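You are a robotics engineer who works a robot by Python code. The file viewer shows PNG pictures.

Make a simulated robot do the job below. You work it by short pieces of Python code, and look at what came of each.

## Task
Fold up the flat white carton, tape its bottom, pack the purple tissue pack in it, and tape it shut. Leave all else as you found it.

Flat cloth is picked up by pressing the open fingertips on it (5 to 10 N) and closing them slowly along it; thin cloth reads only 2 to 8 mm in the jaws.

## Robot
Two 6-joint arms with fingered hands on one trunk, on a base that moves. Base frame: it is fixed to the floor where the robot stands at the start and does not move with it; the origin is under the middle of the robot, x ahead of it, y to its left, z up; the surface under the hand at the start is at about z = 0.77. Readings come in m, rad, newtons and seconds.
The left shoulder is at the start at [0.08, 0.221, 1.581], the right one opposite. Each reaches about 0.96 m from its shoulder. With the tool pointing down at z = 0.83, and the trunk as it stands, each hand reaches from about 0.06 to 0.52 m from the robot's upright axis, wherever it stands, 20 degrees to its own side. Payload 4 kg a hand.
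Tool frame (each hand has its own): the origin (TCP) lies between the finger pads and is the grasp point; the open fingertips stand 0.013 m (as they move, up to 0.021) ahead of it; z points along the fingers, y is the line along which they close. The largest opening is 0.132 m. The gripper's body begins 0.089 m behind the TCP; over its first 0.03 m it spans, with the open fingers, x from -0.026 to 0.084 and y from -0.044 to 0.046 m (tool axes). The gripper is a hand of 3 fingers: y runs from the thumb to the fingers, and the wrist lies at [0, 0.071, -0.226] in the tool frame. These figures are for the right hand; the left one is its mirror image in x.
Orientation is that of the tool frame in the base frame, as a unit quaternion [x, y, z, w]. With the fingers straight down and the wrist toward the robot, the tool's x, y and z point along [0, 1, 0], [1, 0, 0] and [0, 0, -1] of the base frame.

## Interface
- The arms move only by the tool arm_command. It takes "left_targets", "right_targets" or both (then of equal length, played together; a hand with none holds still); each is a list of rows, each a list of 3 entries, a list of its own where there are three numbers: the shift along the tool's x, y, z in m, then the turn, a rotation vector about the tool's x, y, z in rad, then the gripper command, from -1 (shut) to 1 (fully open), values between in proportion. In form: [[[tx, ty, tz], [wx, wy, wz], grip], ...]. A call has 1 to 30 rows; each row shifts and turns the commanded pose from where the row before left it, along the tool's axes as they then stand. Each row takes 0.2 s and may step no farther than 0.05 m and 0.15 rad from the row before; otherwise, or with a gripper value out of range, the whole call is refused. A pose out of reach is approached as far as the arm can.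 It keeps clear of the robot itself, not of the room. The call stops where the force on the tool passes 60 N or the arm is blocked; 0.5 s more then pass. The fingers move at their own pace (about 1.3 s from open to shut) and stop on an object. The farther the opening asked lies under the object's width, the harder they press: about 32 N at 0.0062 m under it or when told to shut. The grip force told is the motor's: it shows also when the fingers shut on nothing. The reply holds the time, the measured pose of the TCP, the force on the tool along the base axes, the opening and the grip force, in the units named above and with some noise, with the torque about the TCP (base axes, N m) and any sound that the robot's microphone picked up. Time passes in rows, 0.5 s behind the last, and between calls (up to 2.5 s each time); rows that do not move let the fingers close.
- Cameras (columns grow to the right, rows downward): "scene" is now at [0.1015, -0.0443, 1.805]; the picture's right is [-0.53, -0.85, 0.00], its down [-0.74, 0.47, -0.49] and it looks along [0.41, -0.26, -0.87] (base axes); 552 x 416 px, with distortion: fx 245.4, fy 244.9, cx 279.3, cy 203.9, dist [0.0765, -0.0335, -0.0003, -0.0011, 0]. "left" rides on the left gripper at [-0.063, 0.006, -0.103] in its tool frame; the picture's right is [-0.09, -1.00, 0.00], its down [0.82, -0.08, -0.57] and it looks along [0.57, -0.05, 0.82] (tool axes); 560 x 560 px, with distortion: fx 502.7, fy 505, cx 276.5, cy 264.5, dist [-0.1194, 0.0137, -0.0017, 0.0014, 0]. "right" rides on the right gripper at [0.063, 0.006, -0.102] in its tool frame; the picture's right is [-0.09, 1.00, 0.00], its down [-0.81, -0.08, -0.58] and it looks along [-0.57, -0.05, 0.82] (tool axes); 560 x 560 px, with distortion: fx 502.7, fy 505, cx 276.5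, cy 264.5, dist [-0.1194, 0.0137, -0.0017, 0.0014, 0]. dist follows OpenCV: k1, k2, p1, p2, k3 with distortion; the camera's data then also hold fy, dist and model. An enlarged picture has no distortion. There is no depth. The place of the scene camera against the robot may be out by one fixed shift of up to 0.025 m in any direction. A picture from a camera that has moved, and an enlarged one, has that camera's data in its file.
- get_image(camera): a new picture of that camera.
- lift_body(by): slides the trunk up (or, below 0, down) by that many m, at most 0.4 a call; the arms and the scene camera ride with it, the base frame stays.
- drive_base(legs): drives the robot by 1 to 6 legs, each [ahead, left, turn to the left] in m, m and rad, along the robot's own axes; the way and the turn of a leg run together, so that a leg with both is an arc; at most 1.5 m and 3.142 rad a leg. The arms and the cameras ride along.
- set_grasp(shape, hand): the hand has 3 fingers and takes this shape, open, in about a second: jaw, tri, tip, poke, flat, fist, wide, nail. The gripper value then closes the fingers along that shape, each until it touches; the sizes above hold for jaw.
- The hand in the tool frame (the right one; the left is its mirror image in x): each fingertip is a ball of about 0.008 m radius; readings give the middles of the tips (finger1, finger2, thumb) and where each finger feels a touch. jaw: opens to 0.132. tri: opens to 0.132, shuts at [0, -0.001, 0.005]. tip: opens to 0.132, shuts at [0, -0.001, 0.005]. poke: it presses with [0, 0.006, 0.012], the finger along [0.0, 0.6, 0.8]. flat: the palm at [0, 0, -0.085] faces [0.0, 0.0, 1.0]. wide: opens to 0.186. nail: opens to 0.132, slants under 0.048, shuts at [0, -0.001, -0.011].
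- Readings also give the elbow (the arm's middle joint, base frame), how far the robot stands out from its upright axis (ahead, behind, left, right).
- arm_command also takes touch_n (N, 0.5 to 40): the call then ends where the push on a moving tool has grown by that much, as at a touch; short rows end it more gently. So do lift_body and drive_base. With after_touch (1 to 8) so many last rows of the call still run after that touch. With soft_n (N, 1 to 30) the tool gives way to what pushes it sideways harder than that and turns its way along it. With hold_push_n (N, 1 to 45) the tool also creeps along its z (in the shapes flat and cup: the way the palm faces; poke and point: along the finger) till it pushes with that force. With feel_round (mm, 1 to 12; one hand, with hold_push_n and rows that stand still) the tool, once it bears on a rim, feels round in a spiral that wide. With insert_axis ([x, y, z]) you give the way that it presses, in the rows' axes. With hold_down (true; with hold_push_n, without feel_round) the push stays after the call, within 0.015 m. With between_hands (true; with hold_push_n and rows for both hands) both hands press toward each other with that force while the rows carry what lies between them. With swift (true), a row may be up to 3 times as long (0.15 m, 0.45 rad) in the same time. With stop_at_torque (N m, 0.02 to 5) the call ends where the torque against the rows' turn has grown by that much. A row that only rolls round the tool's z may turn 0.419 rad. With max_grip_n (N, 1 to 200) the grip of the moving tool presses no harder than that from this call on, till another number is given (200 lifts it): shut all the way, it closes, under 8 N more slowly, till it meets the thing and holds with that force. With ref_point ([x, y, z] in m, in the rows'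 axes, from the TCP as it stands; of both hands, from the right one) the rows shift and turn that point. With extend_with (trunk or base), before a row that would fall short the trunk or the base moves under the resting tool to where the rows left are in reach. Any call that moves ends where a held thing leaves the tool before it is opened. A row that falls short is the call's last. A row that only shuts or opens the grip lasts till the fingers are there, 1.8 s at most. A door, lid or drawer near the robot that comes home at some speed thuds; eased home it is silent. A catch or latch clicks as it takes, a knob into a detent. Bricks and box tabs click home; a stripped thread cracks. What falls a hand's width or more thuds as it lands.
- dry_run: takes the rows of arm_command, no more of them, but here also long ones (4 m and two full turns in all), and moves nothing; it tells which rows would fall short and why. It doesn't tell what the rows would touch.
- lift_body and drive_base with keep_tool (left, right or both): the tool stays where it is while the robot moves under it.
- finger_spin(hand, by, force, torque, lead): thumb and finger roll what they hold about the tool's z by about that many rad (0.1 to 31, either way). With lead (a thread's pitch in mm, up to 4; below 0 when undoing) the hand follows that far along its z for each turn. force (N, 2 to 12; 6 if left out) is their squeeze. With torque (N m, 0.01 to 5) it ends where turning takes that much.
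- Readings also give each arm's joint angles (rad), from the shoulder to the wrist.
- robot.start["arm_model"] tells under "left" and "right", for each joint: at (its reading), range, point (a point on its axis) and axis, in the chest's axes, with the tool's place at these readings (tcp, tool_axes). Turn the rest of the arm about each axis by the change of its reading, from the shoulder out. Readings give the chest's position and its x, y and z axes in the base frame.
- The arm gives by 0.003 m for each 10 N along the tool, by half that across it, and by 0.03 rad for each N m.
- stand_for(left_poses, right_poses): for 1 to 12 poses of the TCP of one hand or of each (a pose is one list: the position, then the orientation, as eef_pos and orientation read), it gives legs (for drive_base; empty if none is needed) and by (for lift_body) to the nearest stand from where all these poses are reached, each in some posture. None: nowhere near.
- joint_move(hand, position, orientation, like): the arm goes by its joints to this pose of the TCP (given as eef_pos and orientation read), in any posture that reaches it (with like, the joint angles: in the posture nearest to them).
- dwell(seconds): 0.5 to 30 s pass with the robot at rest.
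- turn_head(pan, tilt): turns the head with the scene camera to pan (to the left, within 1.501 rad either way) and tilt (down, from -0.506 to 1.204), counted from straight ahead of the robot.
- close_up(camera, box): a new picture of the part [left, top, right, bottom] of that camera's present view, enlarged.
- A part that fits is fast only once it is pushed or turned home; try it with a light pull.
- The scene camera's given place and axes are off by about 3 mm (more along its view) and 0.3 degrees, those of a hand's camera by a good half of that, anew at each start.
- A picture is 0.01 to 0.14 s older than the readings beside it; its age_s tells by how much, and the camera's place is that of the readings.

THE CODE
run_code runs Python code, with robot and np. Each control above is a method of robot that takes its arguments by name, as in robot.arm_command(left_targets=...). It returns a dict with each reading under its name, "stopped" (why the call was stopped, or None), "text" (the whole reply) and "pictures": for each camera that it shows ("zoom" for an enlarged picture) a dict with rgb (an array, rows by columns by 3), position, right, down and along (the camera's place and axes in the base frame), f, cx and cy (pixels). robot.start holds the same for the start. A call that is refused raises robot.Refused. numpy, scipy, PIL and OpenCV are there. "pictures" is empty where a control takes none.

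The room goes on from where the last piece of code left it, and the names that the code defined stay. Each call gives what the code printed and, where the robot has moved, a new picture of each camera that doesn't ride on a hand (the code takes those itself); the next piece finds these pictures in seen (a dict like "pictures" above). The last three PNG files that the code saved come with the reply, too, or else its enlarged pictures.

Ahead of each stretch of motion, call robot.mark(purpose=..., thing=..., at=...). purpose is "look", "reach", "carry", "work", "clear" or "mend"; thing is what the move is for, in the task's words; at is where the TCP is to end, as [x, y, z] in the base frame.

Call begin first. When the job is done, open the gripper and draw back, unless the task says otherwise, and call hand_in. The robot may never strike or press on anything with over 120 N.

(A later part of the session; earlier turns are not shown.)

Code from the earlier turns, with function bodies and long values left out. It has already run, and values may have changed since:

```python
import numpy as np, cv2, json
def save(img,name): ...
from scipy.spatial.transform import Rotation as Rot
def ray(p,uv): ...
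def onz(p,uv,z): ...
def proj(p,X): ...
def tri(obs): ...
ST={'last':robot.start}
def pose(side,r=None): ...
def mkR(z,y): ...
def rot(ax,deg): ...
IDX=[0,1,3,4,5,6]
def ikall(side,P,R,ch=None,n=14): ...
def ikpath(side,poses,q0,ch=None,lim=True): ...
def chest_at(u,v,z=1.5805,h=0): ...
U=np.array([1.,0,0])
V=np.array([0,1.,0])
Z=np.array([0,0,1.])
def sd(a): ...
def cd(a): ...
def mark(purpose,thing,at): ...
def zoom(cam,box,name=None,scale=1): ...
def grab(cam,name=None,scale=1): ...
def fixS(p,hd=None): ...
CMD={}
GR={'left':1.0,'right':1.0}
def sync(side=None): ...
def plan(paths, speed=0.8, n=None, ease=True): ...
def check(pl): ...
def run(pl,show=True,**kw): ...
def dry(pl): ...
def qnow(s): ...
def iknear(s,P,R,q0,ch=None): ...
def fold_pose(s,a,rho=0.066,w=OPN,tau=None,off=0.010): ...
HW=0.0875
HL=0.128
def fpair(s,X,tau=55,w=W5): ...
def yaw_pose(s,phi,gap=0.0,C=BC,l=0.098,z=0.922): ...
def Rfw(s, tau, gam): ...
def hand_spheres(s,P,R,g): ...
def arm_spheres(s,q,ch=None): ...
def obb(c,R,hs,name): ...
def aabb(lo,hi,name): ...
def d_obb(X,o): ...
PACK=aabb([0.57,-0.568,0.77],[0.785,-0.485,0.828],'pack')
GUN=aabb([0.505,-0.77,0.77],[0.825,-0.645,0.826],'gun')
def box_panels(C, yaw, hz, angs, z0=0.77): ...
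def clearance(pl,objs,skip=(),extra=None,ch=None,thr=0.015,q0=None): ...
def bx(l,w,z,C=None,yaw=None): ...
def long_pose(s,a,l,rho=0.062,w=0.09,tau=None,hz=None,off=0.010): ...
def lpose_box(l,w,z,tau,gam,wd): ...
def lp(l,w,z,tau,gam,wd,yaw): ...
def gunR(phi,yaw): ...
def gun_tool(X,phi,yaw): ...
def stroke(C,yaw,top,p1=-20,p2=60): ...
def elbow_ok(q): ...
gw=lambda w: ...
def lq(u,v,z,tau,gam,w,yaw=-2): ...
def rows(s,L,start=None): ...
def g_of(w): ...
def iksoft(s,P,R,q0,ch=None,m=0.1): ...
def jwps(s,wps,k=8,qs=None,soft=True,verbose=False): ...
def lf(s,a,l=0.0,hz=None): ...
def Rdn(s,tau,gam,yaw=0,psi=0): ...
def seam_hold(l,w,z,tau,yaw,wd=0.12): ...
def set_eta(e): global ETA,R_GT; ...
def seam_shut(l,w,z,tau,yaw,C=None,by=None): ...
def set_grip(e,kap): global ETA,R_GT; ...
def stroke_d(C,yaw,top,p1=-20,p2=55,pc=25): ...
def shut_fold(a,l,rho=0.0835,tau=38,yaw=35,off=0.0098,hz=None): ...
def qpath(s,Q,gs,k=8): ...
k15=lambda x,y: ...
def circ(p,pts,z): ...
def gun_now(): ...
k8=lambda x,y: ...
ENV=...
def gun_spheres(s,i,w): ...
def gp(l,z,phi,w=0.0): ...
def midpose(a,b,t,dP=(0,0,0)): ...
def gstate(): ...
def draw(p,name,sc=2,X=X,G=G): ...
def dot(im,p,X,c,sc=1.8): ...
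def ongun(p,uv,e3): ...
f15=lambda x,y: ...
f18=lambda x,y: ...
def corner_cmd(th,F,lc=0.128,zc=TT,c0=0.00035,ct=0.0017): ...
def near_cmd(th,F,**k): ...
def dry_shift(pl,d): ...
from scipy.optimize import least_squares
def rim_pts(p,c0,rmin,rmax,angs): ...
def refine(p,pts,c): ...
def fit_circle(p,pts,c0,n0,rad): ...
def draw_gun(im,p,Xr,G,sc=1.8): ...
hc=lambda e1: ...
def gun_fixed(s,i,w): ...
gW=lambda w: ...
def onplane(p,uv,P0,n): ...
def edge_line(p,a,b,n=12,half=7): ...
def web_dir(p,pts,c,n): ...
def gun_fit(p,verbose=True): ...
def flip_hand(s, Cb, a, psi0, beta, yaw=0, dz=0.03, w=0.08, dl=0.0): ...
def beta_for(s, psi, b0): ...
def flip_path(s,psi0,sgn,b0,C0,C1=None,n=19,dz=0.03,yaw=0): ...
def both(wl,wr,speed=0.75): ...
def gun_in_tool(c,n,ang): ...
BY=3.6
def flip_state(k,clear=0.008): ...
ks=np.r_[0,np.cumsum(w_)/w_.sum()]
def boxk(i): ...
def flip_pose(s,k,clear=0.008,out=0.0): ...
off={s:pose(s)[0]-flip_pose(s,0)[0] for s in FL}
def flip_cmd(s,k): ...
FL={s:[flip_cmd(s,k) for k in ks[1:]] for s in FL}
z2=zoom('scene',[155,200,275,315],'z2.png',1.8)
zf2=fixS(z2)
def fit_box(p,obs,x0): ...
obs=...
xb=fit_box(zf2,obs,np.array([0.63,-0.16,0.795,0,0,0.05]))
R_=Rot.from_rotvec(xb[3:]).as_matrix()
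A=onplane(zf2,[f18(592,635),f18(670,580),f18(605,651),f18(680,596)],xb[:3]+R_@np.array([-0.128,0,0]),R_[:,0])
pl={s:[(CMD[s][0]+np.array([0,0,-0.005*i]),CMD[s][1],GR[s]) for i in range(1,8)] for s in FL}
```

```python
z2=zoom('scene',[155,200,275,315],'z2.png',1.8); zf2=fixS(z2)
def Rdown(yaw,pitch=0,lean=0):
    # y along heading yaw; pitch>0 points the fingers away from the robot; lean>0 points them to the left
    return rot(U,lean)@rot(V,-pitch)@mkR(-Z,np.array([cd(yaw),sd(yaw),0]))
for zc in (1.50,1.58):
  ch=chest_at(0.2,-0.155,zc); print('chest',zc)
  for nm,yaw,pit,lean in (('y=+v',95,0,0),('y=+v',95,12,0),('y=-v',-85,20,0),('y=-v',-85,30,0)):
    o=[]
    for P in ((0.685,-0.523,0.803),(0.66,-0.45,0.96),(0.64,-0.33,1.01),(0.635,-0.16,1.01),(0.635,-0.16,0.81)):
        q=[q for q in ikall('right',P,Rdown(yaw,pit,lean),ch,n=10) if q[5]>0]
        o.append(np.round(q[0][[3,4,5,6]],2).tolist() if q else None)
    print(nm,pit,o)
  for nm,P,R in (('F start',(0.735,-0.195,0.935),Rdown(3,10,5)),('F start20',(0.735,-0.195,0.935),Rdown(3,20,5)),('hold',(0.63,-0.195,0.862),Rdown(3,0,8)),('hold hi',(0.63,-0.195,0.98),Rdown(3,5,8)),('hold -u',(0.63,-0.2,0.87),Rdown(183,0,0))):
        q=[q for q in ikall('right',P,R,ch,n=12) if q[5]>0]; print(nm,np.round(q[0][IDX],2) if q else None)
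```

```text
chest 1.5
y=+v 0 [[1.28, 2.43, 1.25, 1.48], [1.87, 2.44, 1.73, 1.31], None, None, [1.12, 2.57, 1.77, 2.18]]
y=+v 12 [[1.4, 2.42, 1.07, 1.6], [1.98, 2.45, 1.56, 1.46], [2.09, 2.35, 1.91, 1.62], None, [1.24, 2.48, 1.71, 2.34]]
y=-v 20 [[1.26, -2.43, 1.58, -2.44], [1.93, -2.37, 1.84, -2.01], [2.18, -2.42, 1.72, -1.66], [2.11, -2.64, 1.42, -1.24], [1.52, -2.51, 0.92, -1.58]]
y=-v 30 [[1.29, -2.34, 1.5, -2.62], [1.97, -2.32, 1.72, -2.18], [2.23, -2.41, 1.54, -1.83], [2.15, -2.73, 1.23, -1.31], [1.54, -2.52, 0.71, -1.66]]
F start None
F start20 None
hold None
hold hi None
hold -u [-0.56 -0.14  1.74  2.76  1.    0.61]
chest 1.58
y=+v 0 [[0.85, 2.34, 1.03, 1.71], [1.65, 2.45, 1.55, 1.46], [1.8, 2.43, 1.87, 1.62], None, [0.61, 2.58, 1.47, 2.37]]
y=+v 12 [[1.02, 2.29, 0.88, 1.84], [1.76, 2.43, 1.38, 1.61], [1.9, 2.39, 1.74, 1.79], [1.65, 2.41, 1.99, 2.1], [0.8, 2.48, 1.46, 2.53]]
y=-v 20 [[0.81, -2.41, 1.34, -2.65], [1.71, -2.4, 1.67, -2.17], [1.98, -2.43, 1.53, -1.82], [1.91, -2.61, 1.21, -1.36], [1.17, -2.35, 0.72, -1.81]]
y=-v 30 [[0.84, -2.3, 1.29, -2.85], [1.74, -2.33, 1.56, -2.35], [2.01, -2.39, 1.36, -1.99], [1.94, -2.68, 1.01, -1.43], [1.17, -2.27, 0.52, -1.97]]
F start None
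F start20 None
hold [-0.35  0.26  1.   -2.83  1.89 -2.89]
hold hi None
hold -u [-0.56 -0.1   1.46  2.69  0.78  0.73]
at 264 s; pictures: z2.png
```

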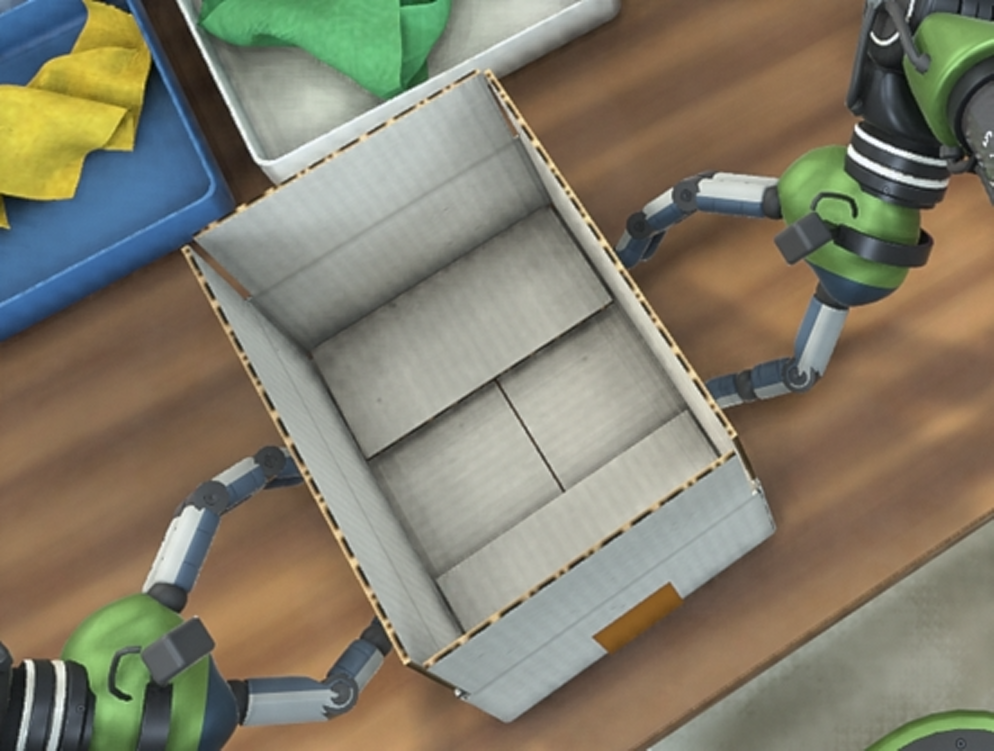

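```python
ZT=0.9600
Cn=onz(zf2,[f18(186,249),f18(490,73),f18(735,434),f18(407,661)],ZT); print(Cn.round(4))
Cs=onz(zf2,[f18(197,238),f18(478,73),f18(732,452),f18(428,665)],ZT-0.002); print(Cs.round(4))
dl=(Cn[0]-Cn[3])+(Cn[1]-Cn[2]); dw=(Cs[0]-Cs[1])+(Cs[3]-Cs[2])
print(Cn.mean(0),Cs.mean(0),np.degrees(np.arctan2(dl[1],dl[0])),np.degrees(np.arctan2(-dw[0],dw[1])),np.linalg.norm(dl)/2,np.linalg.norm(dw)/2,np.linalg.norm((Cn[0]-Cn[1])+(Cn[3]-Cn[2]))/2,np.linalg.norm((Cs[0]-Cs[3])+(Cs[1]-Cs[2]))/2)
print('hands',(pose('left')[0]+pose('right')[0])/2)
obs=[((0.122,0.086,0.1895),f18(186,249)),((0.122,-0.086,0.1895),f18(490,73)),((-0.122,-0.086,0.1895),f18(735,434)),((-0.122,0.086,0.1895),f18(407,661)),((-0.128,0.0875,0.002),f18(507,722)),((-0.128,-0.0875,0.002),f18(776,530)),((0.125,0.0845,0.007),f18(312,353)),((0.125,-0.0845,0.007),f18(554,207))]
xb=fit_box(zf2,obs,np.array([0.63,-0.16,0.775,0,0,0.05]))
```

```text
[[ 0.7549 -0.0656  0.96  ]
 [ 0.7642 -0.2375  0.96  ]
 [ 0.525  -0.2528  0.96  ]
 [ 0.5147 -0.0801  0.96  ]]
[[ 0.7588 -0.072   0.958 ]
 [ 0.7689 -0.2322  0.958 ]
 [ 0.5189 -0.2475  0.958 ]
 [ 0.5087 -0.0869  0.958 ]]
[ 0.6397 -0.159   0.96  ] [ 0.6388 -0.1596  0.958 ] 3.559557027226756 3.6209560344616674 0.2401665406230874 0.16071399199168265 0.17262789127804715 0.25051194933797966
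hands [ 0.6268 -0.1594  0.835 ]
bottom centre [ 0.6411 -0.1606  0.7639] rot deg [-0.6  0.6  3.3] res px 0.98
at 264 s; pictures: none, as the robot has not moved
```

```python
BC=np.array([0.637,-0.159]); BY=3.6; HZL=0.874; HZS=0.8715; TOP=0.8765; TT=0.875
def Rb_(yaw,pitch=0,lean=0): return rot(Z,BY)@Rdown(yaw,pitch,lean)
tests={'left':[('Nstart',bx(-0.105,0.035,0.94),Rb_(180,8,0)),('hold',bx(0,0.035,0.88),Rb_(180,0,-2)),('out',bx(0,0.04,0.99),Rb_(180,0,-2)),('wait',bx(-0.12,0.13,1.0),Rb_(180,5,-5))]+[('L%d'%a,*shut_fold(a,-0.09)[:2]) for a in (0,45,90)],
 'right':[('F0',bx(0.15,-0.02,0.95),Rb_(-90,5,5)),('F110',bx(0.065,-0.02,0.865),Rb_(-90,5,5)),('R0',bx(-0.035,-0.10,0.945),Rb_(-90,0,35)),('R90',bx(-0.035,-0.025,0.887),Rb_(-90,0,35)),('pack',np.array([0.678,-0.523,0.803]),Rdown(-85,20)),('above',bx(0,0,1.01),Rb_(-90,20)),('in',bx(0,0,0.81),Rb_(-90,20))]}
QT={}
for s in tests:
    for nm,P,R in tests[s]:
        q=[q for q in ikall(s,P,R,n=14) if (q[5]>0)==(s=='right')]; QT[nm]=q[0] if q else None; print(s,nm,np.round(q[0][IDX],2) if q else None)
```

```text
left Nstart [-0.94 -0.35  2.08 -0.71 -1.28 -2.09]
left hold [-0.58 -0.12  1.74 -0.43 -1.06 -2.38]
left out [-0.57 -0.09  2.04 -0.38 -1.35 -2.53]
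left wait [-0.57 -0.59  2.41 -0.42 -1.15 -2.43]
left L0 [-0.32 -0.44  2.22 -0.02 -1.81 -0.58]
left L45 [-0.55 -0.36  2.11 -0.01 -1.79 -0.35]
left L90 [-0.65 -0.3   1.91 -0.01 -1.64 -0.25]
right F0 [-0.23  0.35  1.35 -2.38  1.48 -1.42]
right F110 [-0.27  0.12  1.41 -2.37  1.33 -1.51]
right R0 [ 0.2  -0.09  1.66 -1.84  1.83 -1.64]
right R90 [-0.02 -0.09  1.49 -1.84  1.58 -1.75]
right pack [ 0.58  0.08  1.26 -2.43  1.58 -2.45]
right above [-0.47 -0.13  2.1  -2.62  1.39 -1.24]
right in [-0.47 -0.13  1.5  -2.46  0.9  -1.6 ]
at 264 s; pictures: none, as the robot has not moved
```

```python
sync()
BOXu=box_panels(BC,BY,HZL,[0,0,0,0])
def wq(s,d,q): P,R=CMD[s]; return iknear(s,P+np.array(d),R,q)
qL0=wq('left',[0,0,0],qnow('left')); qL1=wq('left',[0,0.04,0.03],qL0)
Pw,Rw=bx(-0.11,0.14,1.0),Rb_(180,5,-5); qLw=iknear('left',Pw,Rw,QT['wait'])
qR0=wq('right',[0,0,0],qnow('right')); qR1=wq('right',[0,-0.04,0.03],qR0)
PK=np.array([0.678,-0.523,0.803]); RK=Rdown(-85,20); PKpre=PK-RK[:,2]*0.03+np.array([0,0,0.07]); qRp=iknear('right',PKpre,RK,QT['pack'])
print(qL1[IDX].round(2),qLw[IDX].round(2),qR1[IDX].round(2),qRp[IDX].round(2))
qLm1=np.array([0.2,-0.25,0,1.65,-2.0,1.1,1.2]); qLm2=np.array([-0.1,-0.42,0,1.95,-1.3,0.0,-0.5])
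wl=qpath('left',[qL0,qL1,qLm1,qLm2,qLw],[g_of(0.08)]*3+[g_of(0.06),g_of(0.05)])
qRm=np.array([0.5,-0.05,0,1.5,-2.4,1.6,0.2])
wr=qpath('right',[qR0,qR1,qRm,qRp],[g_of(0.08)]*3+[g_of(0.095)],k=10)
print(np.round([w[0] for w in wl[::3]],2).tolist()); print(np.round([w[0] for w in wr[::3]],2).tolist())
pl=both(wl,wr,speed=0.95); check(pl); clearance(pl,ENV+BOXu+[PACK,GUN],thr=0.025)
```

```text
[ 0.35  0.02  1.26 -2.49  1.99  2.37] [-0.49 -0.59  2.41 -0.36 -1.12 -2.51] [ 0.32  0.13  1.11 -2.56  2.01  2.25] [ 0.6   0.    1.64 -2.41  1.82 -2.26]
[[0.62, -0.01, 0.87], [0.65, -0.04, 0.92], [0.66, -0.08, 0.98], [0.66, -0.09, 1.03], [0.67, -0.1, 1.06], [0.69, -0.09, 1.07], [0.71, -0.07, 1.06], [0.71, -0.05, 1.05], [0.68, -0.03, 1.03], [0.62, -0.02, 1.0], [0.54, -0.02, 1.0]]
[[0.63, -0.3, 0.86], [0.65, -0.32, 0.89], [0.64, -0.33, 0.92], [0.61, -0.33, 0.94], [0.58, -0.34, 0.92], [0.56, -0.37, 0.9], [0.56, -0.41, 0.89], [0.58, -0.46, 0.87], [0.61, -0.5, 0.87], [0.64, -0.52, 0.89]]
 check left n 37 maxerr 0.0002 minmargin 0.01 maxdq 0.28 end q [-0.49 -0.59  2.41 -0.36 -1.12 -2.52]
 check right n 37 maxerr 0.0001 minmargin 0.01 maxdq 0.14 end q [ 0.6   0.    1.64 -2.41  1.82 -2.26]
   clr ('left', 'ftip', 'body') (0.0239, 0)
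   clr ('left', 'ftip', 'Lflap') (0.0166, 5)
   clr ('right', 'ftip', 'body') (0.0178, 0)
   clr ('right', 'ttip', 'body') (0.0187, 0)
   clr ('right', 'ftip', 'Rflap') (0.0188, 0)
   clr arms (0.2167, 0, 'ftip', 'ftip')
   clr ('left', 'ttip', 'body') (0.0191, 5)
   clr ('left', 'ttip', 'Lflap') (-0.0066, 8)
   clr ('left', 'thumb', 'Lflap') (-0.0113, 10)
at 264 s; pictures: none, as the robot has not moved
```

```python
qL1=qL0+np.array([0.10,-0.02,0,0.07,0,-0.02,-0.1]); qR1=qR0+np.array([0.10,-0.02,0,0.07,0,-0.02,-0.1])
qLm1=np.array([0.45,-0.22,0,1.62,-2.05,1.1,1.0]); qLm2=np.array([0.02,-0.44,0,1.98,-1.3,0.0,-0.65])
wl=qpath('left',[qL0,qL1,qLm1,qLm2,qLw],[g_of(0.08)]*3+[g_of(0.06),g_of(0.05)])
qRm=np.array([0.52,-0.03,0,1.5,-2.42,1.65,0.1])
wr=qpath('right',[qR0,qR1,qRm,qRp],[g_of(0.08)]*3+[g_of(0.095)],k=10)
print(np.round([w[0] for w in wl[::3]],2).tolist()); print(np.round([w[0] for w in wr[::3]],2).tolist())
pl=both(wl,wr,speed=0.95); check(pl); clearance(pl,ENV+BOXu+[PACK,GUN],thr=0.025)
N_=len(pl['left']); dry({s:L[1::2]+[L[-1]] for s,L in pl.items()})
Q,E=ikpath('left',[(p,r_) for p,r_,g in pl['left']],qnow('left')); print(np.round(Q[::2,IDX],2))
```

```text
[[0.64, -0.02, 0.86], [0.66, -0.01, 0.91], [0.68, -0.0, 0.97], [0.69, 0.01, 1.0], [0.7, -0.0, 1.03], [0.71, -0.02, 1.05], [0.72, -0.02, 1.06], [0.71, -0.0, 1.05], [0.68, 0.0, 1.03], [0.62, -0.0, 1.01], [0.55, -0.02, 1.0]]
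[[0.65, -0.3, 0.85], [0.65, -0.32, 0.89], [0.63, -0.33, 0.92], [0.6, -0.34, 0.93], [0.57, -0.35, 0.92], [0.56, -0.39, 0.91], [0.56, -0.43, 0.89], [0.57, -0.47, 0.88], [0.6, -0.5, 0.88], [0.64, -0.52, 0.89]]
 check left n 36 maxerr 0.0002 minmargin 0.15 maxdq 0.31 end q [-0.49 -0.59  2.41 -0.36 -1.12 -2.52]
 check right n 36 maxerr 0.0001 minmargin 0.14 maxdq 0.14 end q [ 0.6   0.    1.64 -2.41  1.82 -2.26]
   clr ('left', 'ftip', 'body') (0.0175, 0)
   clr ('left', 'ttip', 'body') (0.0177, 0)
   clr ('left', 'ftip', 'Lflap') (0.0182, 0)
   clr ('right', 'ftip', 'body') (0.0211, 0)
   clr ('right', 'ttip', 'body') (0.0203, 0)
   clr ('right', 'ftip', 'Rflap') (0.0225, 0)
   clr arms (0.213, 0, 'ttip', 'ttip')
left hand would fall short: row 13, 14, 15, 16, 17, 18, 19 (row 13: the arm can't take that pose from this posture; short by 0.016 m and 0.244 rad; another posture of the arm reaches the last pose; with extend_with the robot looks for a place from which the rows are in reach)
left fingertips at the last pose, as now bent (base frame): [[0.448, -0.151, 0.991], [0.443, -0.174, 0.993], [0.538, -0.183, 1.001]]
right fingertips at the last pose, as now bent (base frame): [[0.498, -0.737, 0.901], [0.476, -0.733, 0.893], [0.506, -0.642, 0.895]]
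[[ 0.28  0.02  1.17 -2.46  1.85  2.35]
 [ 0.37 -0.02  1.28 -2.44  1.8   2.17]
 [ 0.4  -0.06  1.36 -2.4   1.7   1.96]
 [ 0.42 -0.09  1.43 -2.34  1.58  1.75]
 [ 0.44 -0.13  1.49 -2.26  1.45  1.54]
 [ 0.44 -0.17  1.54 -2.18  1.31  1.33]
 [ 0.45 -0.2   1.6  -2.09  1.16  1.1 ]
 [ 0.44 -0.24  1.65 -2.    1.02  0.87]
 [ 0.41 -0.28  1.71 -1.9   0.86  0.62]
 [ 0.34 -0.32  1.77 -1.78  0.67  0.35]
 [ 0.24 -0.36  1.84 -1.63  0.45  0.03]
 [ 0.11 -0.41  1.92 -1.45  0.19 -0.35]
 [-0.02 -0.45  2.01 -1.21 -0.09 -0.82]
 [-0.13 -0.5   2.11 -1.   -0.36 -1.25]
 [-0.24 -0.53  2.2  -0.82 -0.6  -1.63]
 [-0.33 -0.55  2.28 -0.65 -0.8  -1.96]
 [-0.41 -0.57  2.35 -0.5  -0.96 -2.25]
 [-0.47 -0.58  2.4  -0.38 -1.09 -2.47]]
at 264 s; pictures: scene
```

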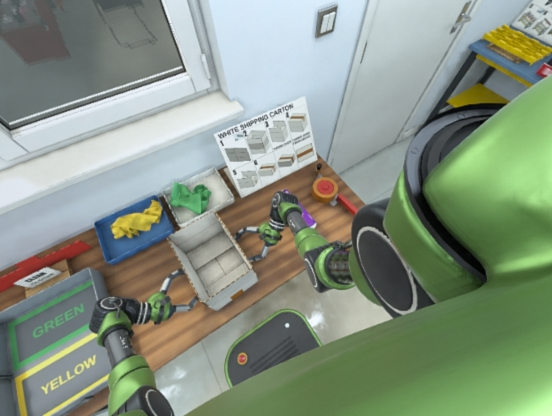

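```python
qa=np.array([0.14,-0.40,0,1.90,-1.38,0.3,-0.35]); qb=np.array([-0.06,-0.47,0,2.05,-1.26,-0.3,-0.95])
wl=qpath('left',[qL0,qL1,np.array([0.45,-0.2,0,1.6,-1.95,1.15,1.0]),qa,qb,qLw],[g_of(0.08)]*3+[g_of(0.06)]*2+[g_of(0.05)],k=8)
pl=both(wl,wr,speed=0.95); check(pl); clearance(pl,ENV+BOXu+[PACK,GUN],thr=0.02)
N_=len(pl['left']); print(N_); dry({s:[L[2],L[5]]+L[N_-28:] for s,L in pl.items()})
Q,E=ikpath('left',[(p,r_) for p,r_,g in pl['left']],qnow('left')); print(np.round(Q[18:30,IDX],2))
```

```text
check left n 38 maxerr 0.0002 minmargin 0.15 maxdq 0.21 end q [-0.49 -0.59  2.41 -0.36 -1.12 -2.52]
 check right n 38 maxerr 0.0001 minmargin 0.14 maxdq 0.13 end q [ 0.6   0.    1.64 -2.41  1.82 -2.26]
   clr ('left', 'ftip', 'body') (0.0197, 0)
   clr ('left', 'ttip', 'body') (0.0195, 0)
   clr ('right', 'ttip', 'body') (0.0196, 0)
   clr arms (0.2141, 0, 'ttip', 'ttip')
38
every row is in reach
left fingertips at the last pose, as now bent (base frame): [[0.448, -0.151, 0.991], [0.443, -0.175, 0.993], [0.538, -0.183, 1.002]]
right fingertips at the last pose, as now bent (base frame): [[0.498, -0.737, 0.901], [0.476, -0.733, 0.893], [0.506, -0.642, 0.895]]
[[ 0.33 -0.31  1.76 -1.63  0.74  0.29]
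 [ 0.29 -0.33  1.8  -1.56  0.64  0.13]
 [ 0.23 -0.36  1.83 -1.49  0.53 -0.04]
 [ 0.18 -0.38  1.87 -1.43  0.41 -0.2 ]
 [ 0.14 -0.4   1.9  -1.39  0.29 -0.35]
 [ 0.1  -0.42  1.94 -1.35  0.17 -0.49]
 [ 0.05 -0.43  1.97 -1.4   0.03 -0.54]
 [ 0.01 -0.45  2.   -1.29 -0.11 -0.76]
 [-0.04 -0.46  2.03 -1.26 -0.24 -0.9 ]
 [-0.09 -0.48  2.07 -1.23 -0.37 -1.05]
 [-0.14 -0.5   2.12 -1.16 -0.5  -1.24]
 [-0.2  -0.51  2.16 -1.07 -0.62 -1.43]]
at 264 s; pictures: scene
```

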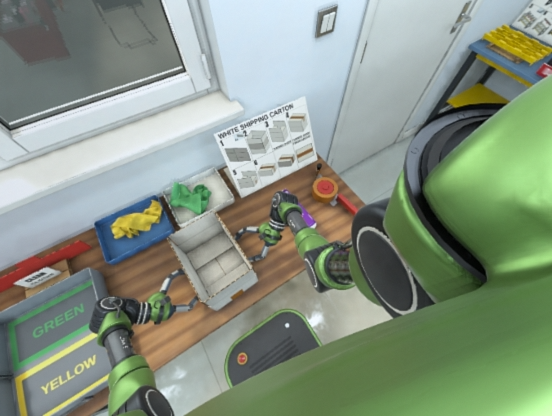

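```python
mark('reach','purple tissue pack',PKpre)
r=run(pl)
R17=grab('right','r.png',1.5)
z2=zoom('scene',[155,200,275,315],'z2.png',1.8); zf2=fixS(z2)
z3=zoom('scene',[255,175,335,250],'z3.png',1.8); zf3=fixS(z3)
```

```text
t=273.0 stopped: None | base [ 0.203 -0.158 -0.002] chest z 1.503
  left [ 0.5184 -0.0274  1.0021] z [ 0.1  -0.07 -0.99] y [-0.99 -0.07 -0.09] F [0.4 0.9 0.2] M [ 0.03 -0.    0.02] w 0.0517 g 0.1 q [-0.5  -0.59  2.42 -0.38 -1.12 -2.51]
  right [ 0.6692 -0.5211  0.9003] z [ 0.34 -0.   -0.94] y [ 0.08 -1.    0.03] F [-0.  -0.3  0.3] M [ 0.03 -0.01 -0.01] w 0.0959 g 0.0 q [ 0.59 -0.    1.65 -2.41  1.81 -2.26]
   err left [ 0.  -1.2  2.1] mm [ 0.4 -0.2 -0.1]
   err right [ 1.4  1.8 -0.9] mm [ 0.1 -0.  -0.2]
at 273 s; pictures: scene, r.png, z2.png, z3.png
```

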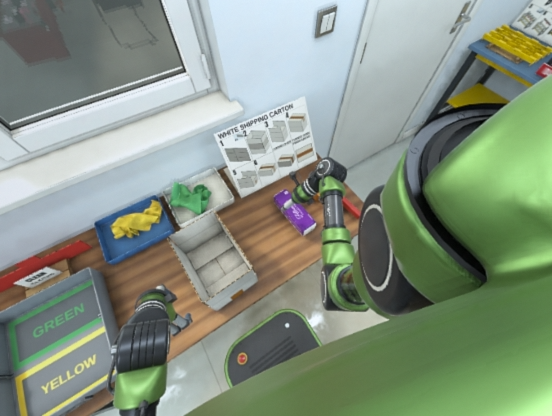

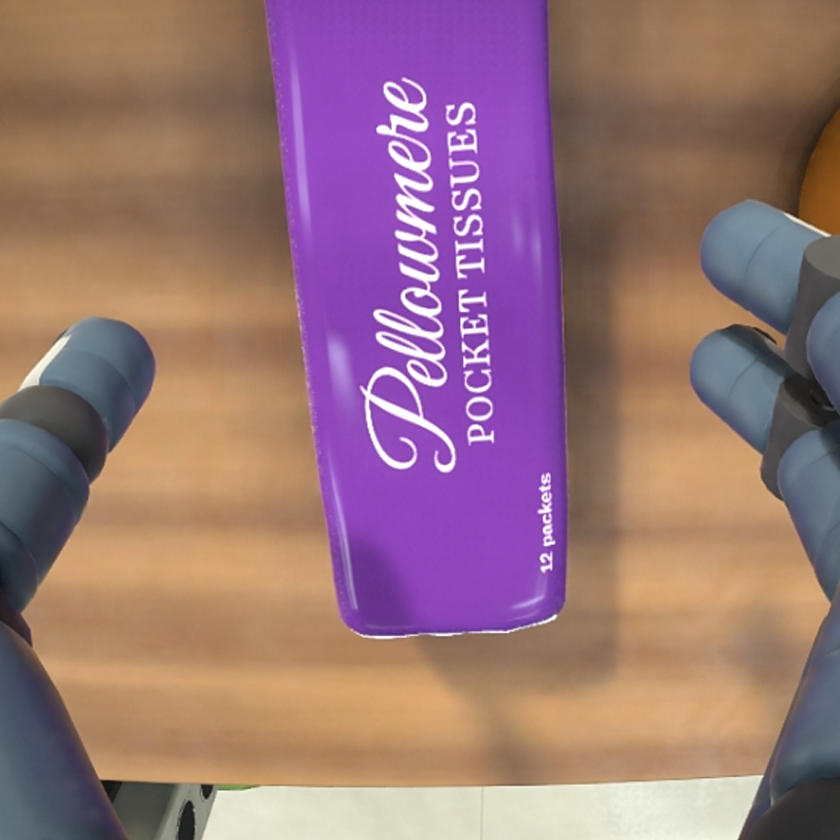

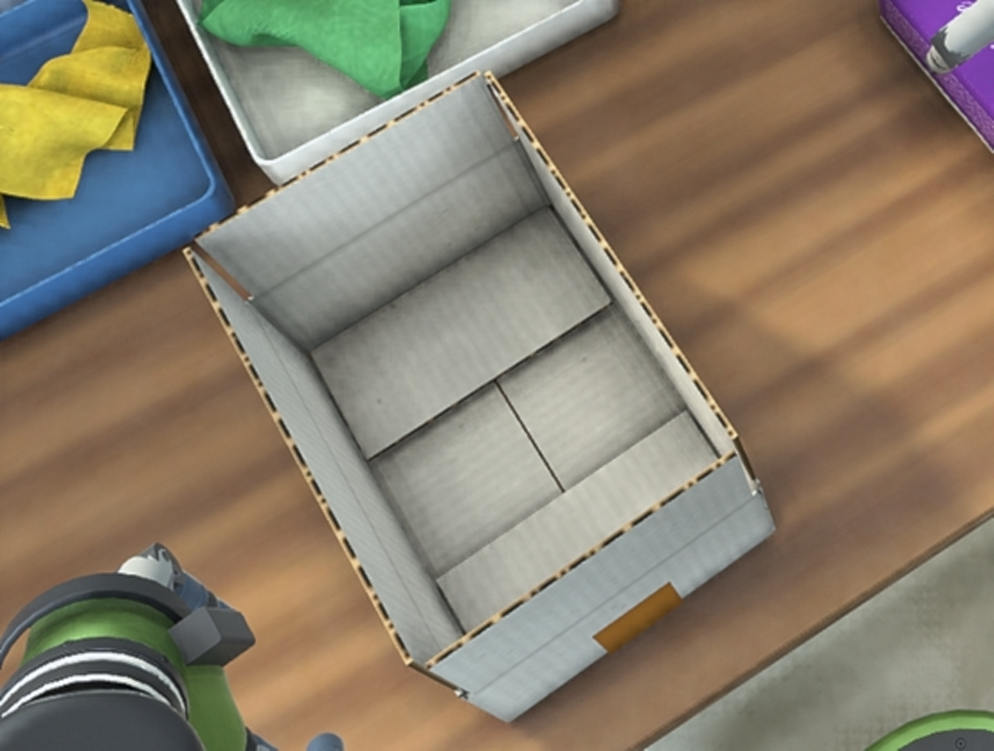

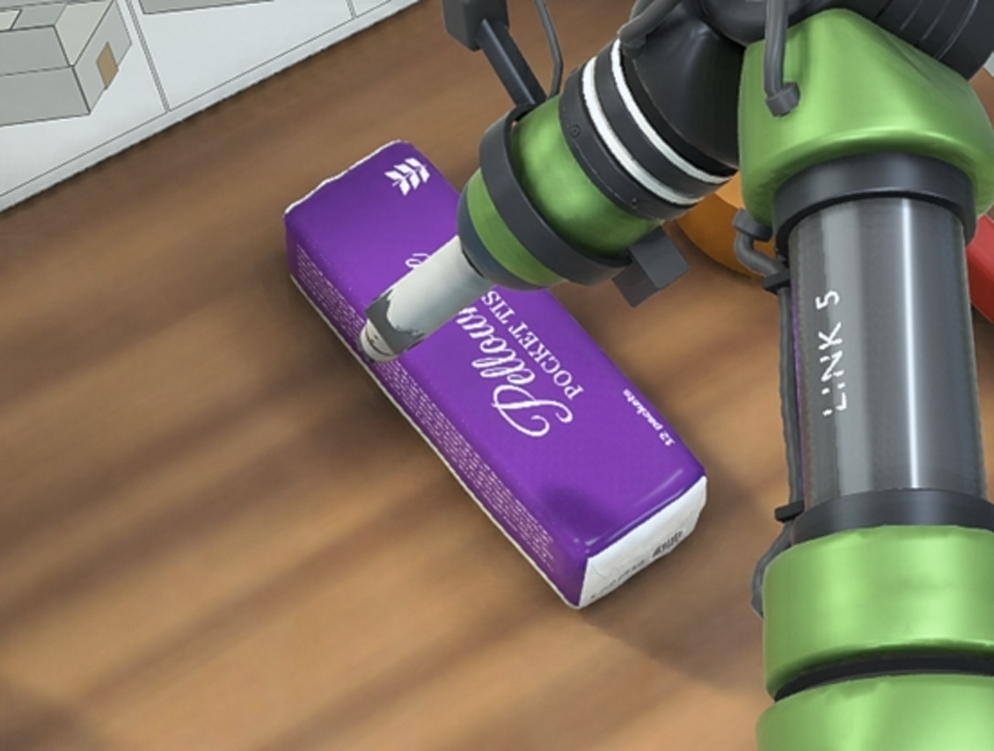

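```python
print('tri',tri([(R17,f15(548,550)),(zf3,f18(655,427))]) if False else '')
A=onz(R17,[f15(265,5),f15(300,330),f15(338,600),f15(547,5),f15(564,330),f15(567,590),f15(450,635)],0.821); print(A.round(4))
B=onz(zf3,[f18(285,212),f18(405,140),f18(706,475),f18(588,558)],0.823); print(B.round(4),B.mean(0).round(4))
print(onz(zf3,[f18(291,277),f18(578,608)],0.772).round(4))
# height from the printed '12'
o1=np.array(R17['position']); v1=ray(R17,[f15(547,567)])[0]; o2=np.array(zf3['position']); v2=ray(zf3,[f18(670,440)])[0]
t=np.linalg.lstsq(np.c_[v1,-v2],o2-o1,rcond=None)[0]; print(o1+v1*t[0],o2+v2*t[1])
```

```text
tri 
[[ 0.7398 -0.4862  0.821 ]
 [ 0.6588 -0.4917  0.821 ]
 [ 0.5785 -0.4986  0.821 ]
 [ 0.7388 -0.5555  0.821 ]
 [ 0.658  -0.5619  0.821 ]
 [ 0.5809 -0.5662  0.821 ]
 [ 0.5663 -0.5317  0.821 ]]
[[ 0.7766 -0.4863  0.823 ]
 [ 0.7798 -0.55    0.823 ]
 [ 0.5793 -0.5646  0.823 ]
 [ 0.5753 -0.5032  0.823 ]] [ 0.6777 -0.526   0.823 ]
[[ 0.7731 -0.4861  0.772 ]
 [ 0.5746 -0.5031  0.772 ]]
[ 0.5959 -0.5574  0.8348] [ 0.596  -0.557   0.8347]
at 273 s; pictures: none, as the robot has not moved
```

```python
PK=np.array([0.676,-0.5255,0.810]); RK=rot(Z,4.7)@Rdown(-90,18)
PKc=np.array([0.675,-0.5255,0.801]); RKp=rot(Z,4.7); pk_rel=(RK.T@(PKc-PK),RK.T@RKp)
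def pack_spheres(s,i,w):
    if s!='right': return []
    c=w[0]+w[1]@pk_rel[0]; R=w[1]@pk_rel[1]
    return [(c+R@np.array([a,b,d]),0.008,'pk') for a in (-0.099,-0.05,0,0.05,0.099) for b in (-0.026,0.026) for d in (-0.023,0.023)]
def box_walls(C,yaw,angs):
    Rb=rot(Z,yaw); C3=np.array([C[0],C[1],0.]); out=box_panels(C,yaw,HZL,angs)[1:]
    for nm,c,h_ in (('Lwall',[0,HW-0.0015],[HL,0.0015]),('Rwall',[0,-HW+0.0015],[HL,0.0015]),('Nwall',[-HL+0.0015,0],[0.0015,HW]),('Fwall',[HL-0.0015,0],[0.0015,HW])):
        out.append(obb(C3+Rb@np.array([*c,0])+[0,0,0.822],Rb,[*h_,0.052],nm))
    return out
RIN=rot(Z,BY)@Rdown(-90,18); PIN=bx(0.001,0.003,0.817)
wr=[(PK+np.array([-0.002,0.005,0.07]),RK,-1),(np.array([0.66,-0.42,0.985]),RK,-1),(np.array([0.645,-0.29,1.022]),RIN,-1),(PIN+np.array([0,-0.012,0.195]),RIN,-1),(PIN+np.array([0,0,0.13]),RIN,-1),(PIN+[0,0,0.02],RIN,-1)]
sv=(CMD['right'],GR['right']); CMD['right']=(PK,RK); GR['right']=-1
plC=plan({'right':wr},speed=0.75); CMD['right'],GR['right']=sv
plC['right']=[(p,r_,g_of(0.067)) for p,r_,g in plC['right']]
qK=iknear('right',PK,RK,qnow('right'))
print(len(plC['right'])); clearance({'right':plC['right']+[(PIN,RIN,g_of(0.085))]},ENV+box_walls(BC,BY,[0,0,0,0])+[GUN],extra=pack_spheres,q0={'right':qK},thr=0.02)
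dry({'right':[(PK,RK,0)]+plC['right']})
```

```text
20
   clr ('right', 'pk', 'table') (0.007, 20)
   clr arms (0.0864, 16, 'thumb', 'palm')
   clr ('right', 'pk', 'Nflap') (0.0172, 14)
   clr ('right', 'pk', 'Fflap') (0.0174, 17)
   clr ('right', 'pk', 'Nwall') (0.018, 17)
   clr ('right', 'pk', 'Fwall') (0.018, 20)
   clr ('right', 'wrist', 'Rflap') (0.0121, 20)
   clr ('right', 'thumb', 'Lwall') (0.0199, 20)
every row is in reach
right fingertips at the last pose, as now bent (base frame): [[0.571, -0.385, 0.834], [0.548, -0.379, 0.827], [0.583, -0.274, 0.833]]
at 273 s; pictures: scene
```

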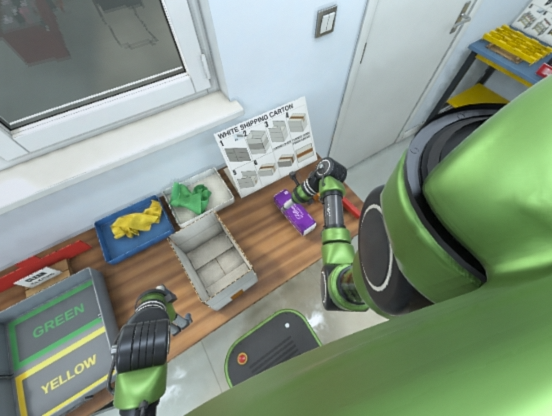

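```python
sync('right')
pl=plan({'right':[(PK+np.array([-0.002,0,0.04]),RK,g_of(0.095)),(PK,RK,g_of(0.088))]},speed=0.6)
mark('reach','purple tissue pack',PK)
r=run(pl,show=False)
r=run({'right':[(PK,RK,-1)]*2},max_grip_n=12)
R18=grab('right','r.png',1.2)
```

```text
t=276.9 stopped: None | base [ 0.203 -0.158 -0.002] chest z 1.503
  left [ 0.5186 -0.0276  1.0019] z [ 0.09 -0.08 -0.99] y [-0.99 -0.07 -0.09] F [-0.4 -0.3  0.4] M [-0.02  0.03  0.04] w 0.0517 g 0.1 q [-0.5  -0.59  2.42 -0.37 -1.12 -2.51]
  right [ 0.675  -0.526   0.8094] z [ 0.31  0.02 -0.95] y [ 0.08 -1.    0.  ] F [-0.3  0.2  0. ] M [-0.02  0.   -0.03] w 0.0533 g 0.2 q [ 0.59  0.09  1.27 -2.44  1.64 -2.42]
   ['left_mean force: [-0.02, 0.02, 0.13]', 'right_mean force: [0.04, -0.19, 0.04]']
   err right [-1.  -0.5 -0.6] mm [-0.   0.1  0.1]
at 277 s; pictures: scene, r.png
```

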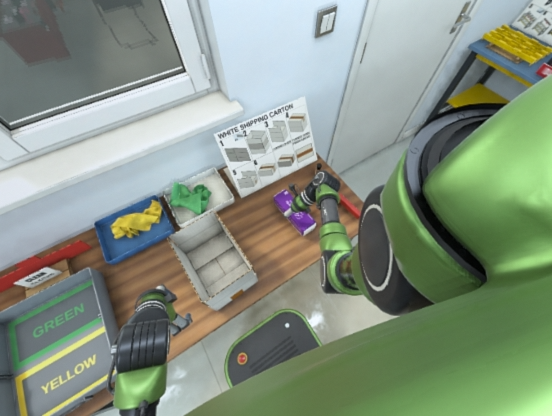

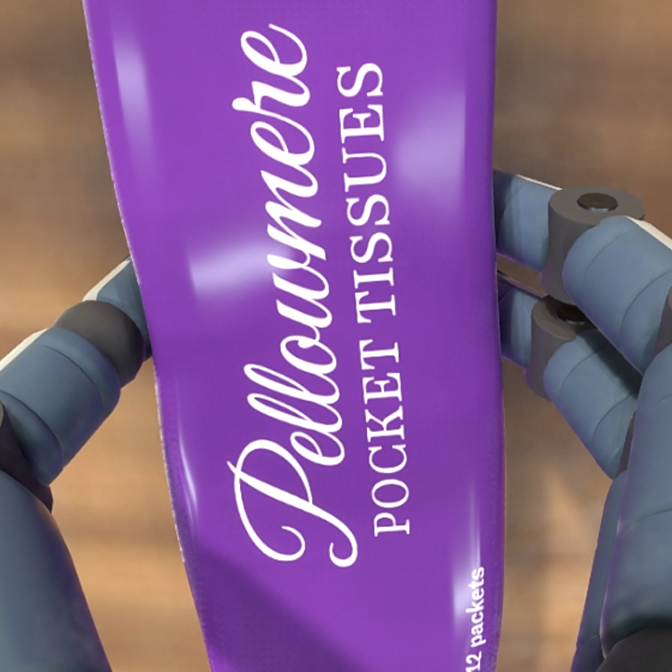

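```python
r=run({'right':[(PK,RK,-1)]*3},max_grip_n=12)
print([l for l in r['text'].split('\n') if l.startswith('right_f') or l.startswith('right_t') or l.startswith('right_g')])
```

```text
t=278.3 stopped: None | base [ 0.203 -0.158 -0.002] chest z 1.503
  left [ 0.5185 -0.0276  1.002 ] z [ 0.09 -0.08 -0.99] y [-0.99 -0.07 -0.09] F [ 0.4  0.2 -0.2] M [-0.01 -0.02  0.01] w 0.0517 g 0.0 q [-0.5  -0.59  2.42 -0.37 -1.12 -2.51]
  right [ 0.6749 -0.526   0.8096] z [ 0.31  0.03 -0.95] y [ 0.09 -1.   -0.  ] F [ 1.1 -1.  -0.4] M [-0.03  0.02  0.02] w 0.0494 g 0.1 q [ 0.59  0.09  1.27 -2.44  1.64 -2.42]
   ['left_mean force: [0.0, 0.14, 0.07]', 'right_mean force: [-0.05, -0.56, -0.13]']
   err right [-1.1 -0.5 -0.4] mm [0.  0.1 0.2]
['right_gripper_width: 0.0494', 'right_finger_force: 0.1', 'right_fingertips: [[0.0125, 0.0222, 0.0055], [-0.0123, 0.0217, 0.0057], [-0.0008, -0.0468, 0.0044]]']
at 279 s; pictures: scene
```

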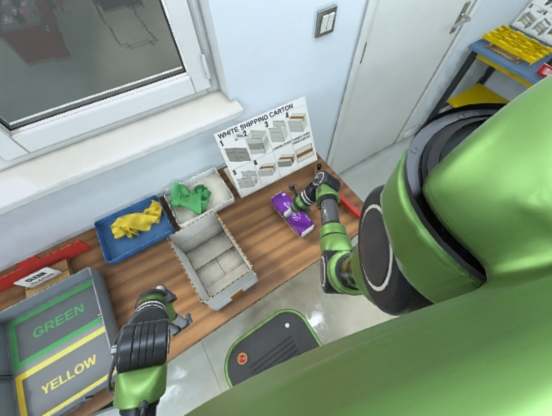

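```python
R19=grab('right'); save(np.hstack([R18['rgb'],R19['rgb']]),'cmp.png')
z3=zoom('scene',[265,180,325,240],'z3.png',1.8)
print(ST['last']['text'])
```

```text
clock: 278.3
left_eef_pos: [0.4899, -0.172, 1.002]
left_orientation: [-0.624, 0.779, -0.06, -0.005]
left_contact_force: [0.4, 0.1, -0.2]
left_mean force: [0.0, 0.14, 0.07]
left_moment: [-0.02, -0.02, 0.01]
left_gripper_width: 0.0517
left_finger_force: 0.0
left_shape: wide
left_fingertips: [[-0.0115, 0.0341, 0.0047], [0.0118, 0.0334, 0.0051], [-0.0004, -0.0343, 0.0041]]
left_joint angles: [-0.497, -0.59, 0.0, 2.417, -0.374, -1.124, -2.508]
left_elbow: [0.1617, 0.1052, 1.1674]
right_eef_pos: [0.5001, -0.6943, 0.8096]
right_orientation: [0.983, -0.098, 0.155, 0.015]
right_contact_force: [0.8, -1.3, -0.4]
right_mean force: [-0.05, -0.56, -0.13]
right_moment: [-0.02, 0.03, 0.02]
right_gripper_width: 0.0494
right_finger_force: 0.1
right_shape: jaw
right_fingertips: [[0.0125, 0.0222, 0.0055], [-0.0123, 0.0217, 0.0057], [-0.0008, -0.0468, 0.0044]]
right_joint angles: [0.592, 0.091, 0.0, 1.274, -2.435, 1.637, -2.417]
right_elbow: [0.209, -0.4971, 1.1344]
right joints allow a turn about the tool's z of: [1.92, -0.698]
trunk travel left (down, up): [-0.755, 0.085]
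robot x, y, heading: [0.1508, -0.2092, -0.286]
stands out: [0.523, 0.29, 0.377, 0.511]
chest position: [0.1501, -0.2074, 1.5028]
chest axes: [[0.9588, -0.2841, -0.001], [0.2841, 0.9588, 0.0005], [0.0008, -0.0007, 1.0]]
head pan, tilt: [-0.562, 1.056]
at 280 s; pictures: cmp.png, z3.png
```

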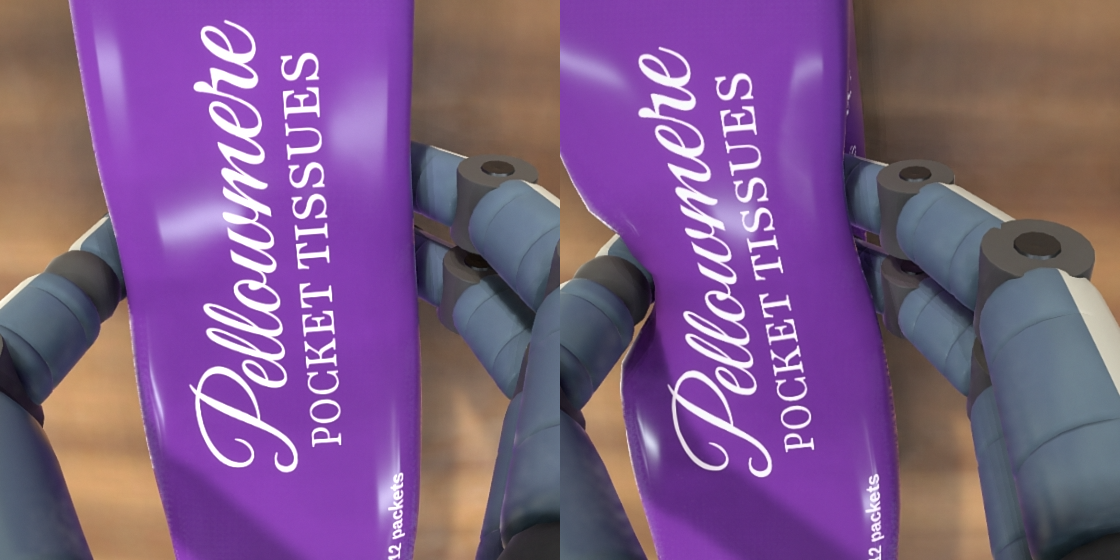

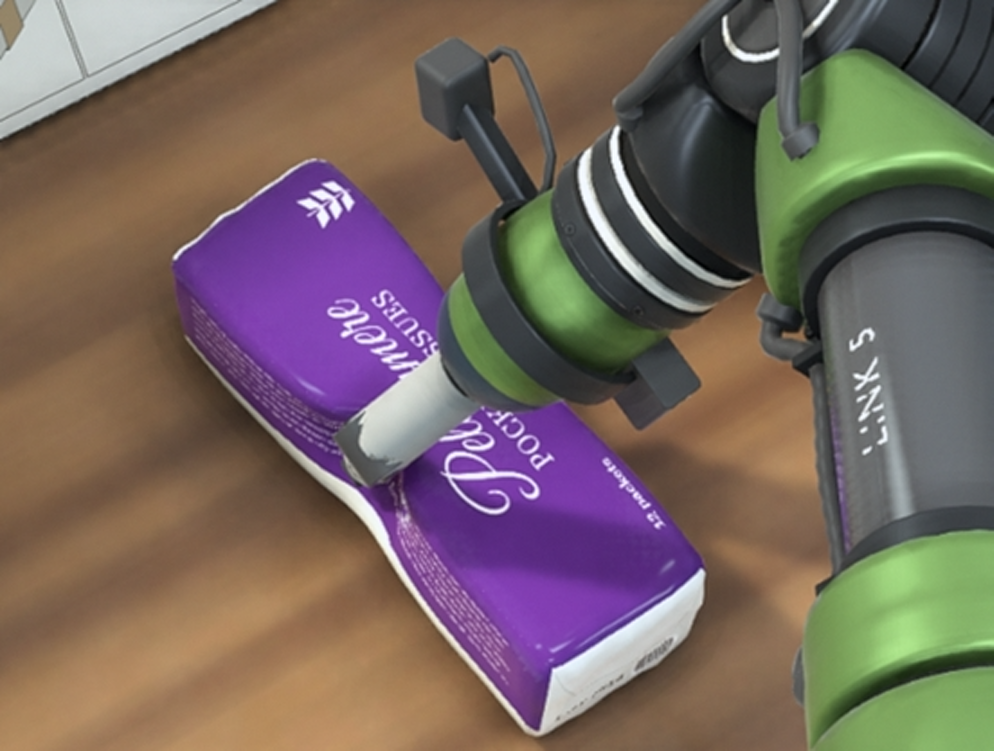

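```python
GK=g_of(0.050); GR['right']=GK
pl=plan({'right':[(PK+np.array([-0.002,0.005,0.07]),RK,GK)]},n=6)
mark('carry','purple tissue pack: into the carton',PIN)
r=run(pl)
print([l for l in r['text'].split('\n') if l.startswith('right_f') or l.startswith('right_t') or l.startswith('right_g')])
R19=grab('right','r.png',1.2)
z3=zoom('scene',[265,175,335,245],'z3.png',1.8); zf3=fixS(z3)
```

```text
t=282.1 stopped: None | base [ 0.203 -0.158 -0.002] chest z 1.503
  left [ 0.5186 -0.0275  1.0019] z [ 0.09 -0.08 -0.99] y [-0.99 -0.07 -0.09] F [0.2 0.5 0.2] M [ 0.02  0.02 -0.02] w 0.0517 g 0.0 q [-0.5  -0.59  2.42 -0.37 -1.12 -2.51]
  right [ 0.674  -0.5203  0.8785] z [ 0.31  0.03 -0.95] y [ 0.09 -1.   -0.  ] F [ 0.  -0.4  0.3] M [0.03 0.01 0.01] w 0.0494 g 0.1 q [ 0.58  0.04  1.54 -2.41  1.8  -2.27]
   err right [ 0.   0.2 -1.5] mm [0.  0.1 0.2]
['right_gripper_width: 0.0494', 'right_finger_force: 0.1', 'right_fingertips: [[0.0122, 0.032, 0.0055], [-0.0124, 0.0328, 0.0056], [0.0, -0.0326, 0.0042]]']
at 282 s; pictures: scene, r.png, z3.png
```

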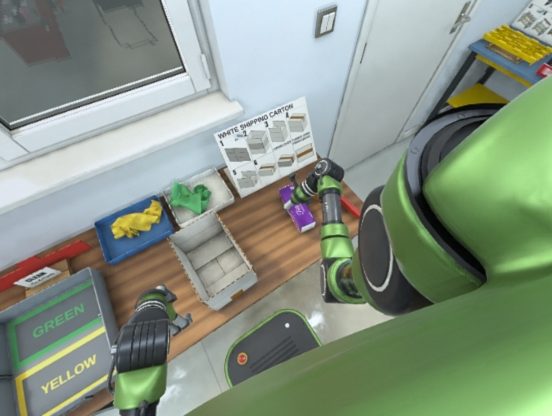

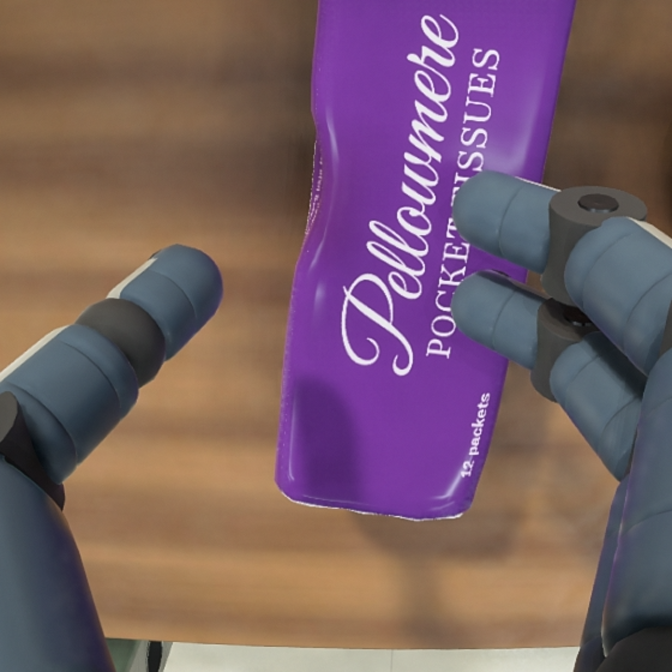

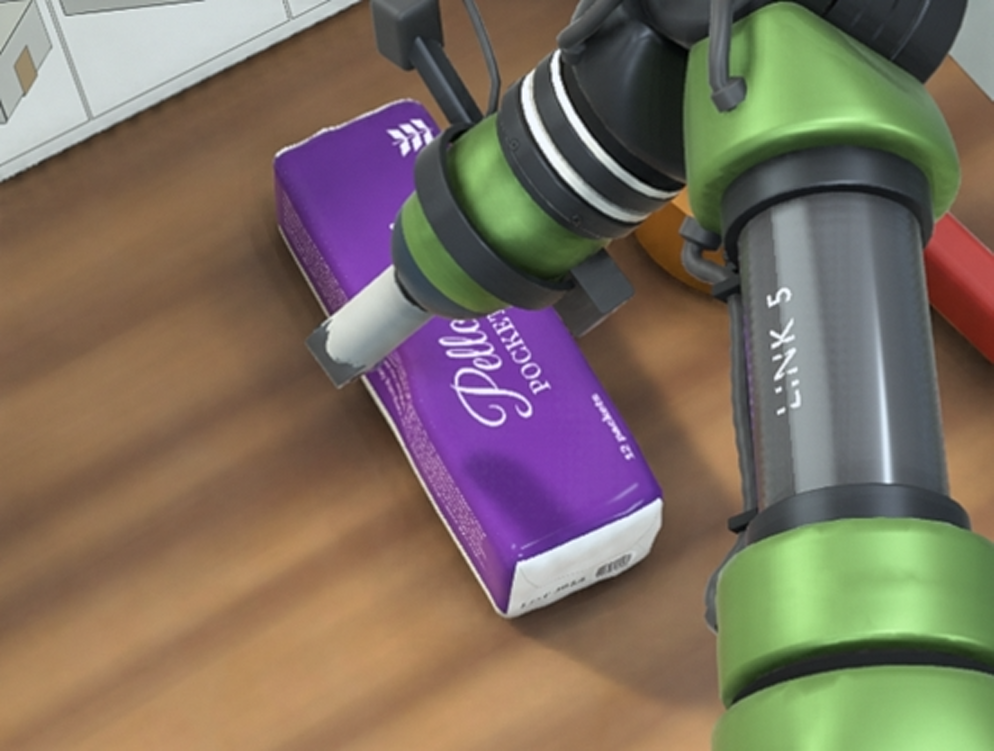

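```python
R20=grab('right'); save(np.hstack([R19['rgb'],R20['rgb']]),'cmp.png')
f12=lambda x,y:((x-0.1)/1.2,(y-0.1)/1.2)
for z_ in (0.822,0.83):
    A=onz(R20,[f12(318,3),f12(312,100),f12(290,300),f12(276,480),f12(576,3),f12(549,150),f12(497,400),f12(468,500),f12(370,514)],z_); print(A[:,:2].round(4).tolist())
B=onz(zf3,[f18(275,160),f18(415,100),f18(662,498),f18(520,562)],0.825); print(B.round(4),B.mean(0).round(4))
o1=np.array(R20['position']); v1=ray(R20,[f12(467,470)])[0]; o2=np.array(zf3['position']); v2=ray(zf3,[f18(631,452)])[0]
t=np.linalg.lstsq(np.c_[v1,-v2],o2-o1,rcond=None)[0]; print(o1+v1*t[0],o2+v2*t[1])
```

```text
[[0.7354, -0.516], [0.7101, -0.5142], [0.653, -0.5069], [0.5905, -0.5005], [0.7362, -0.5856], [0.6971, -0.5809], [0.6204, -0.5718], [0.5832, -0.5653], [0.5775, -0.5322]]
[[0.7338, -0.5164], [0.7098, -0.5147], [0.6552, -0.5077], [0.5957, -0.5016], [0.7347, -0.5828], [0.6973, -0.5783], [0.6242, -0.5696], [0.5887, -0.5635], [0.5832, -0.5319]]
[[ 0.79   -0.5228  0.825 ]
 [ 0.7839 -0.5871  0.825 ]
 [ 0.5837 -0.5649  0.825 ]
 [ 0.5909 -0.5045  0.825 ]] [ 0.6871 -0.5448  0.825 ]
[ 0.6026 -0.5613  0.8344] [ 0.6023 -0.5626  0.8349]
at 282 s; pictures: cmp.png
```

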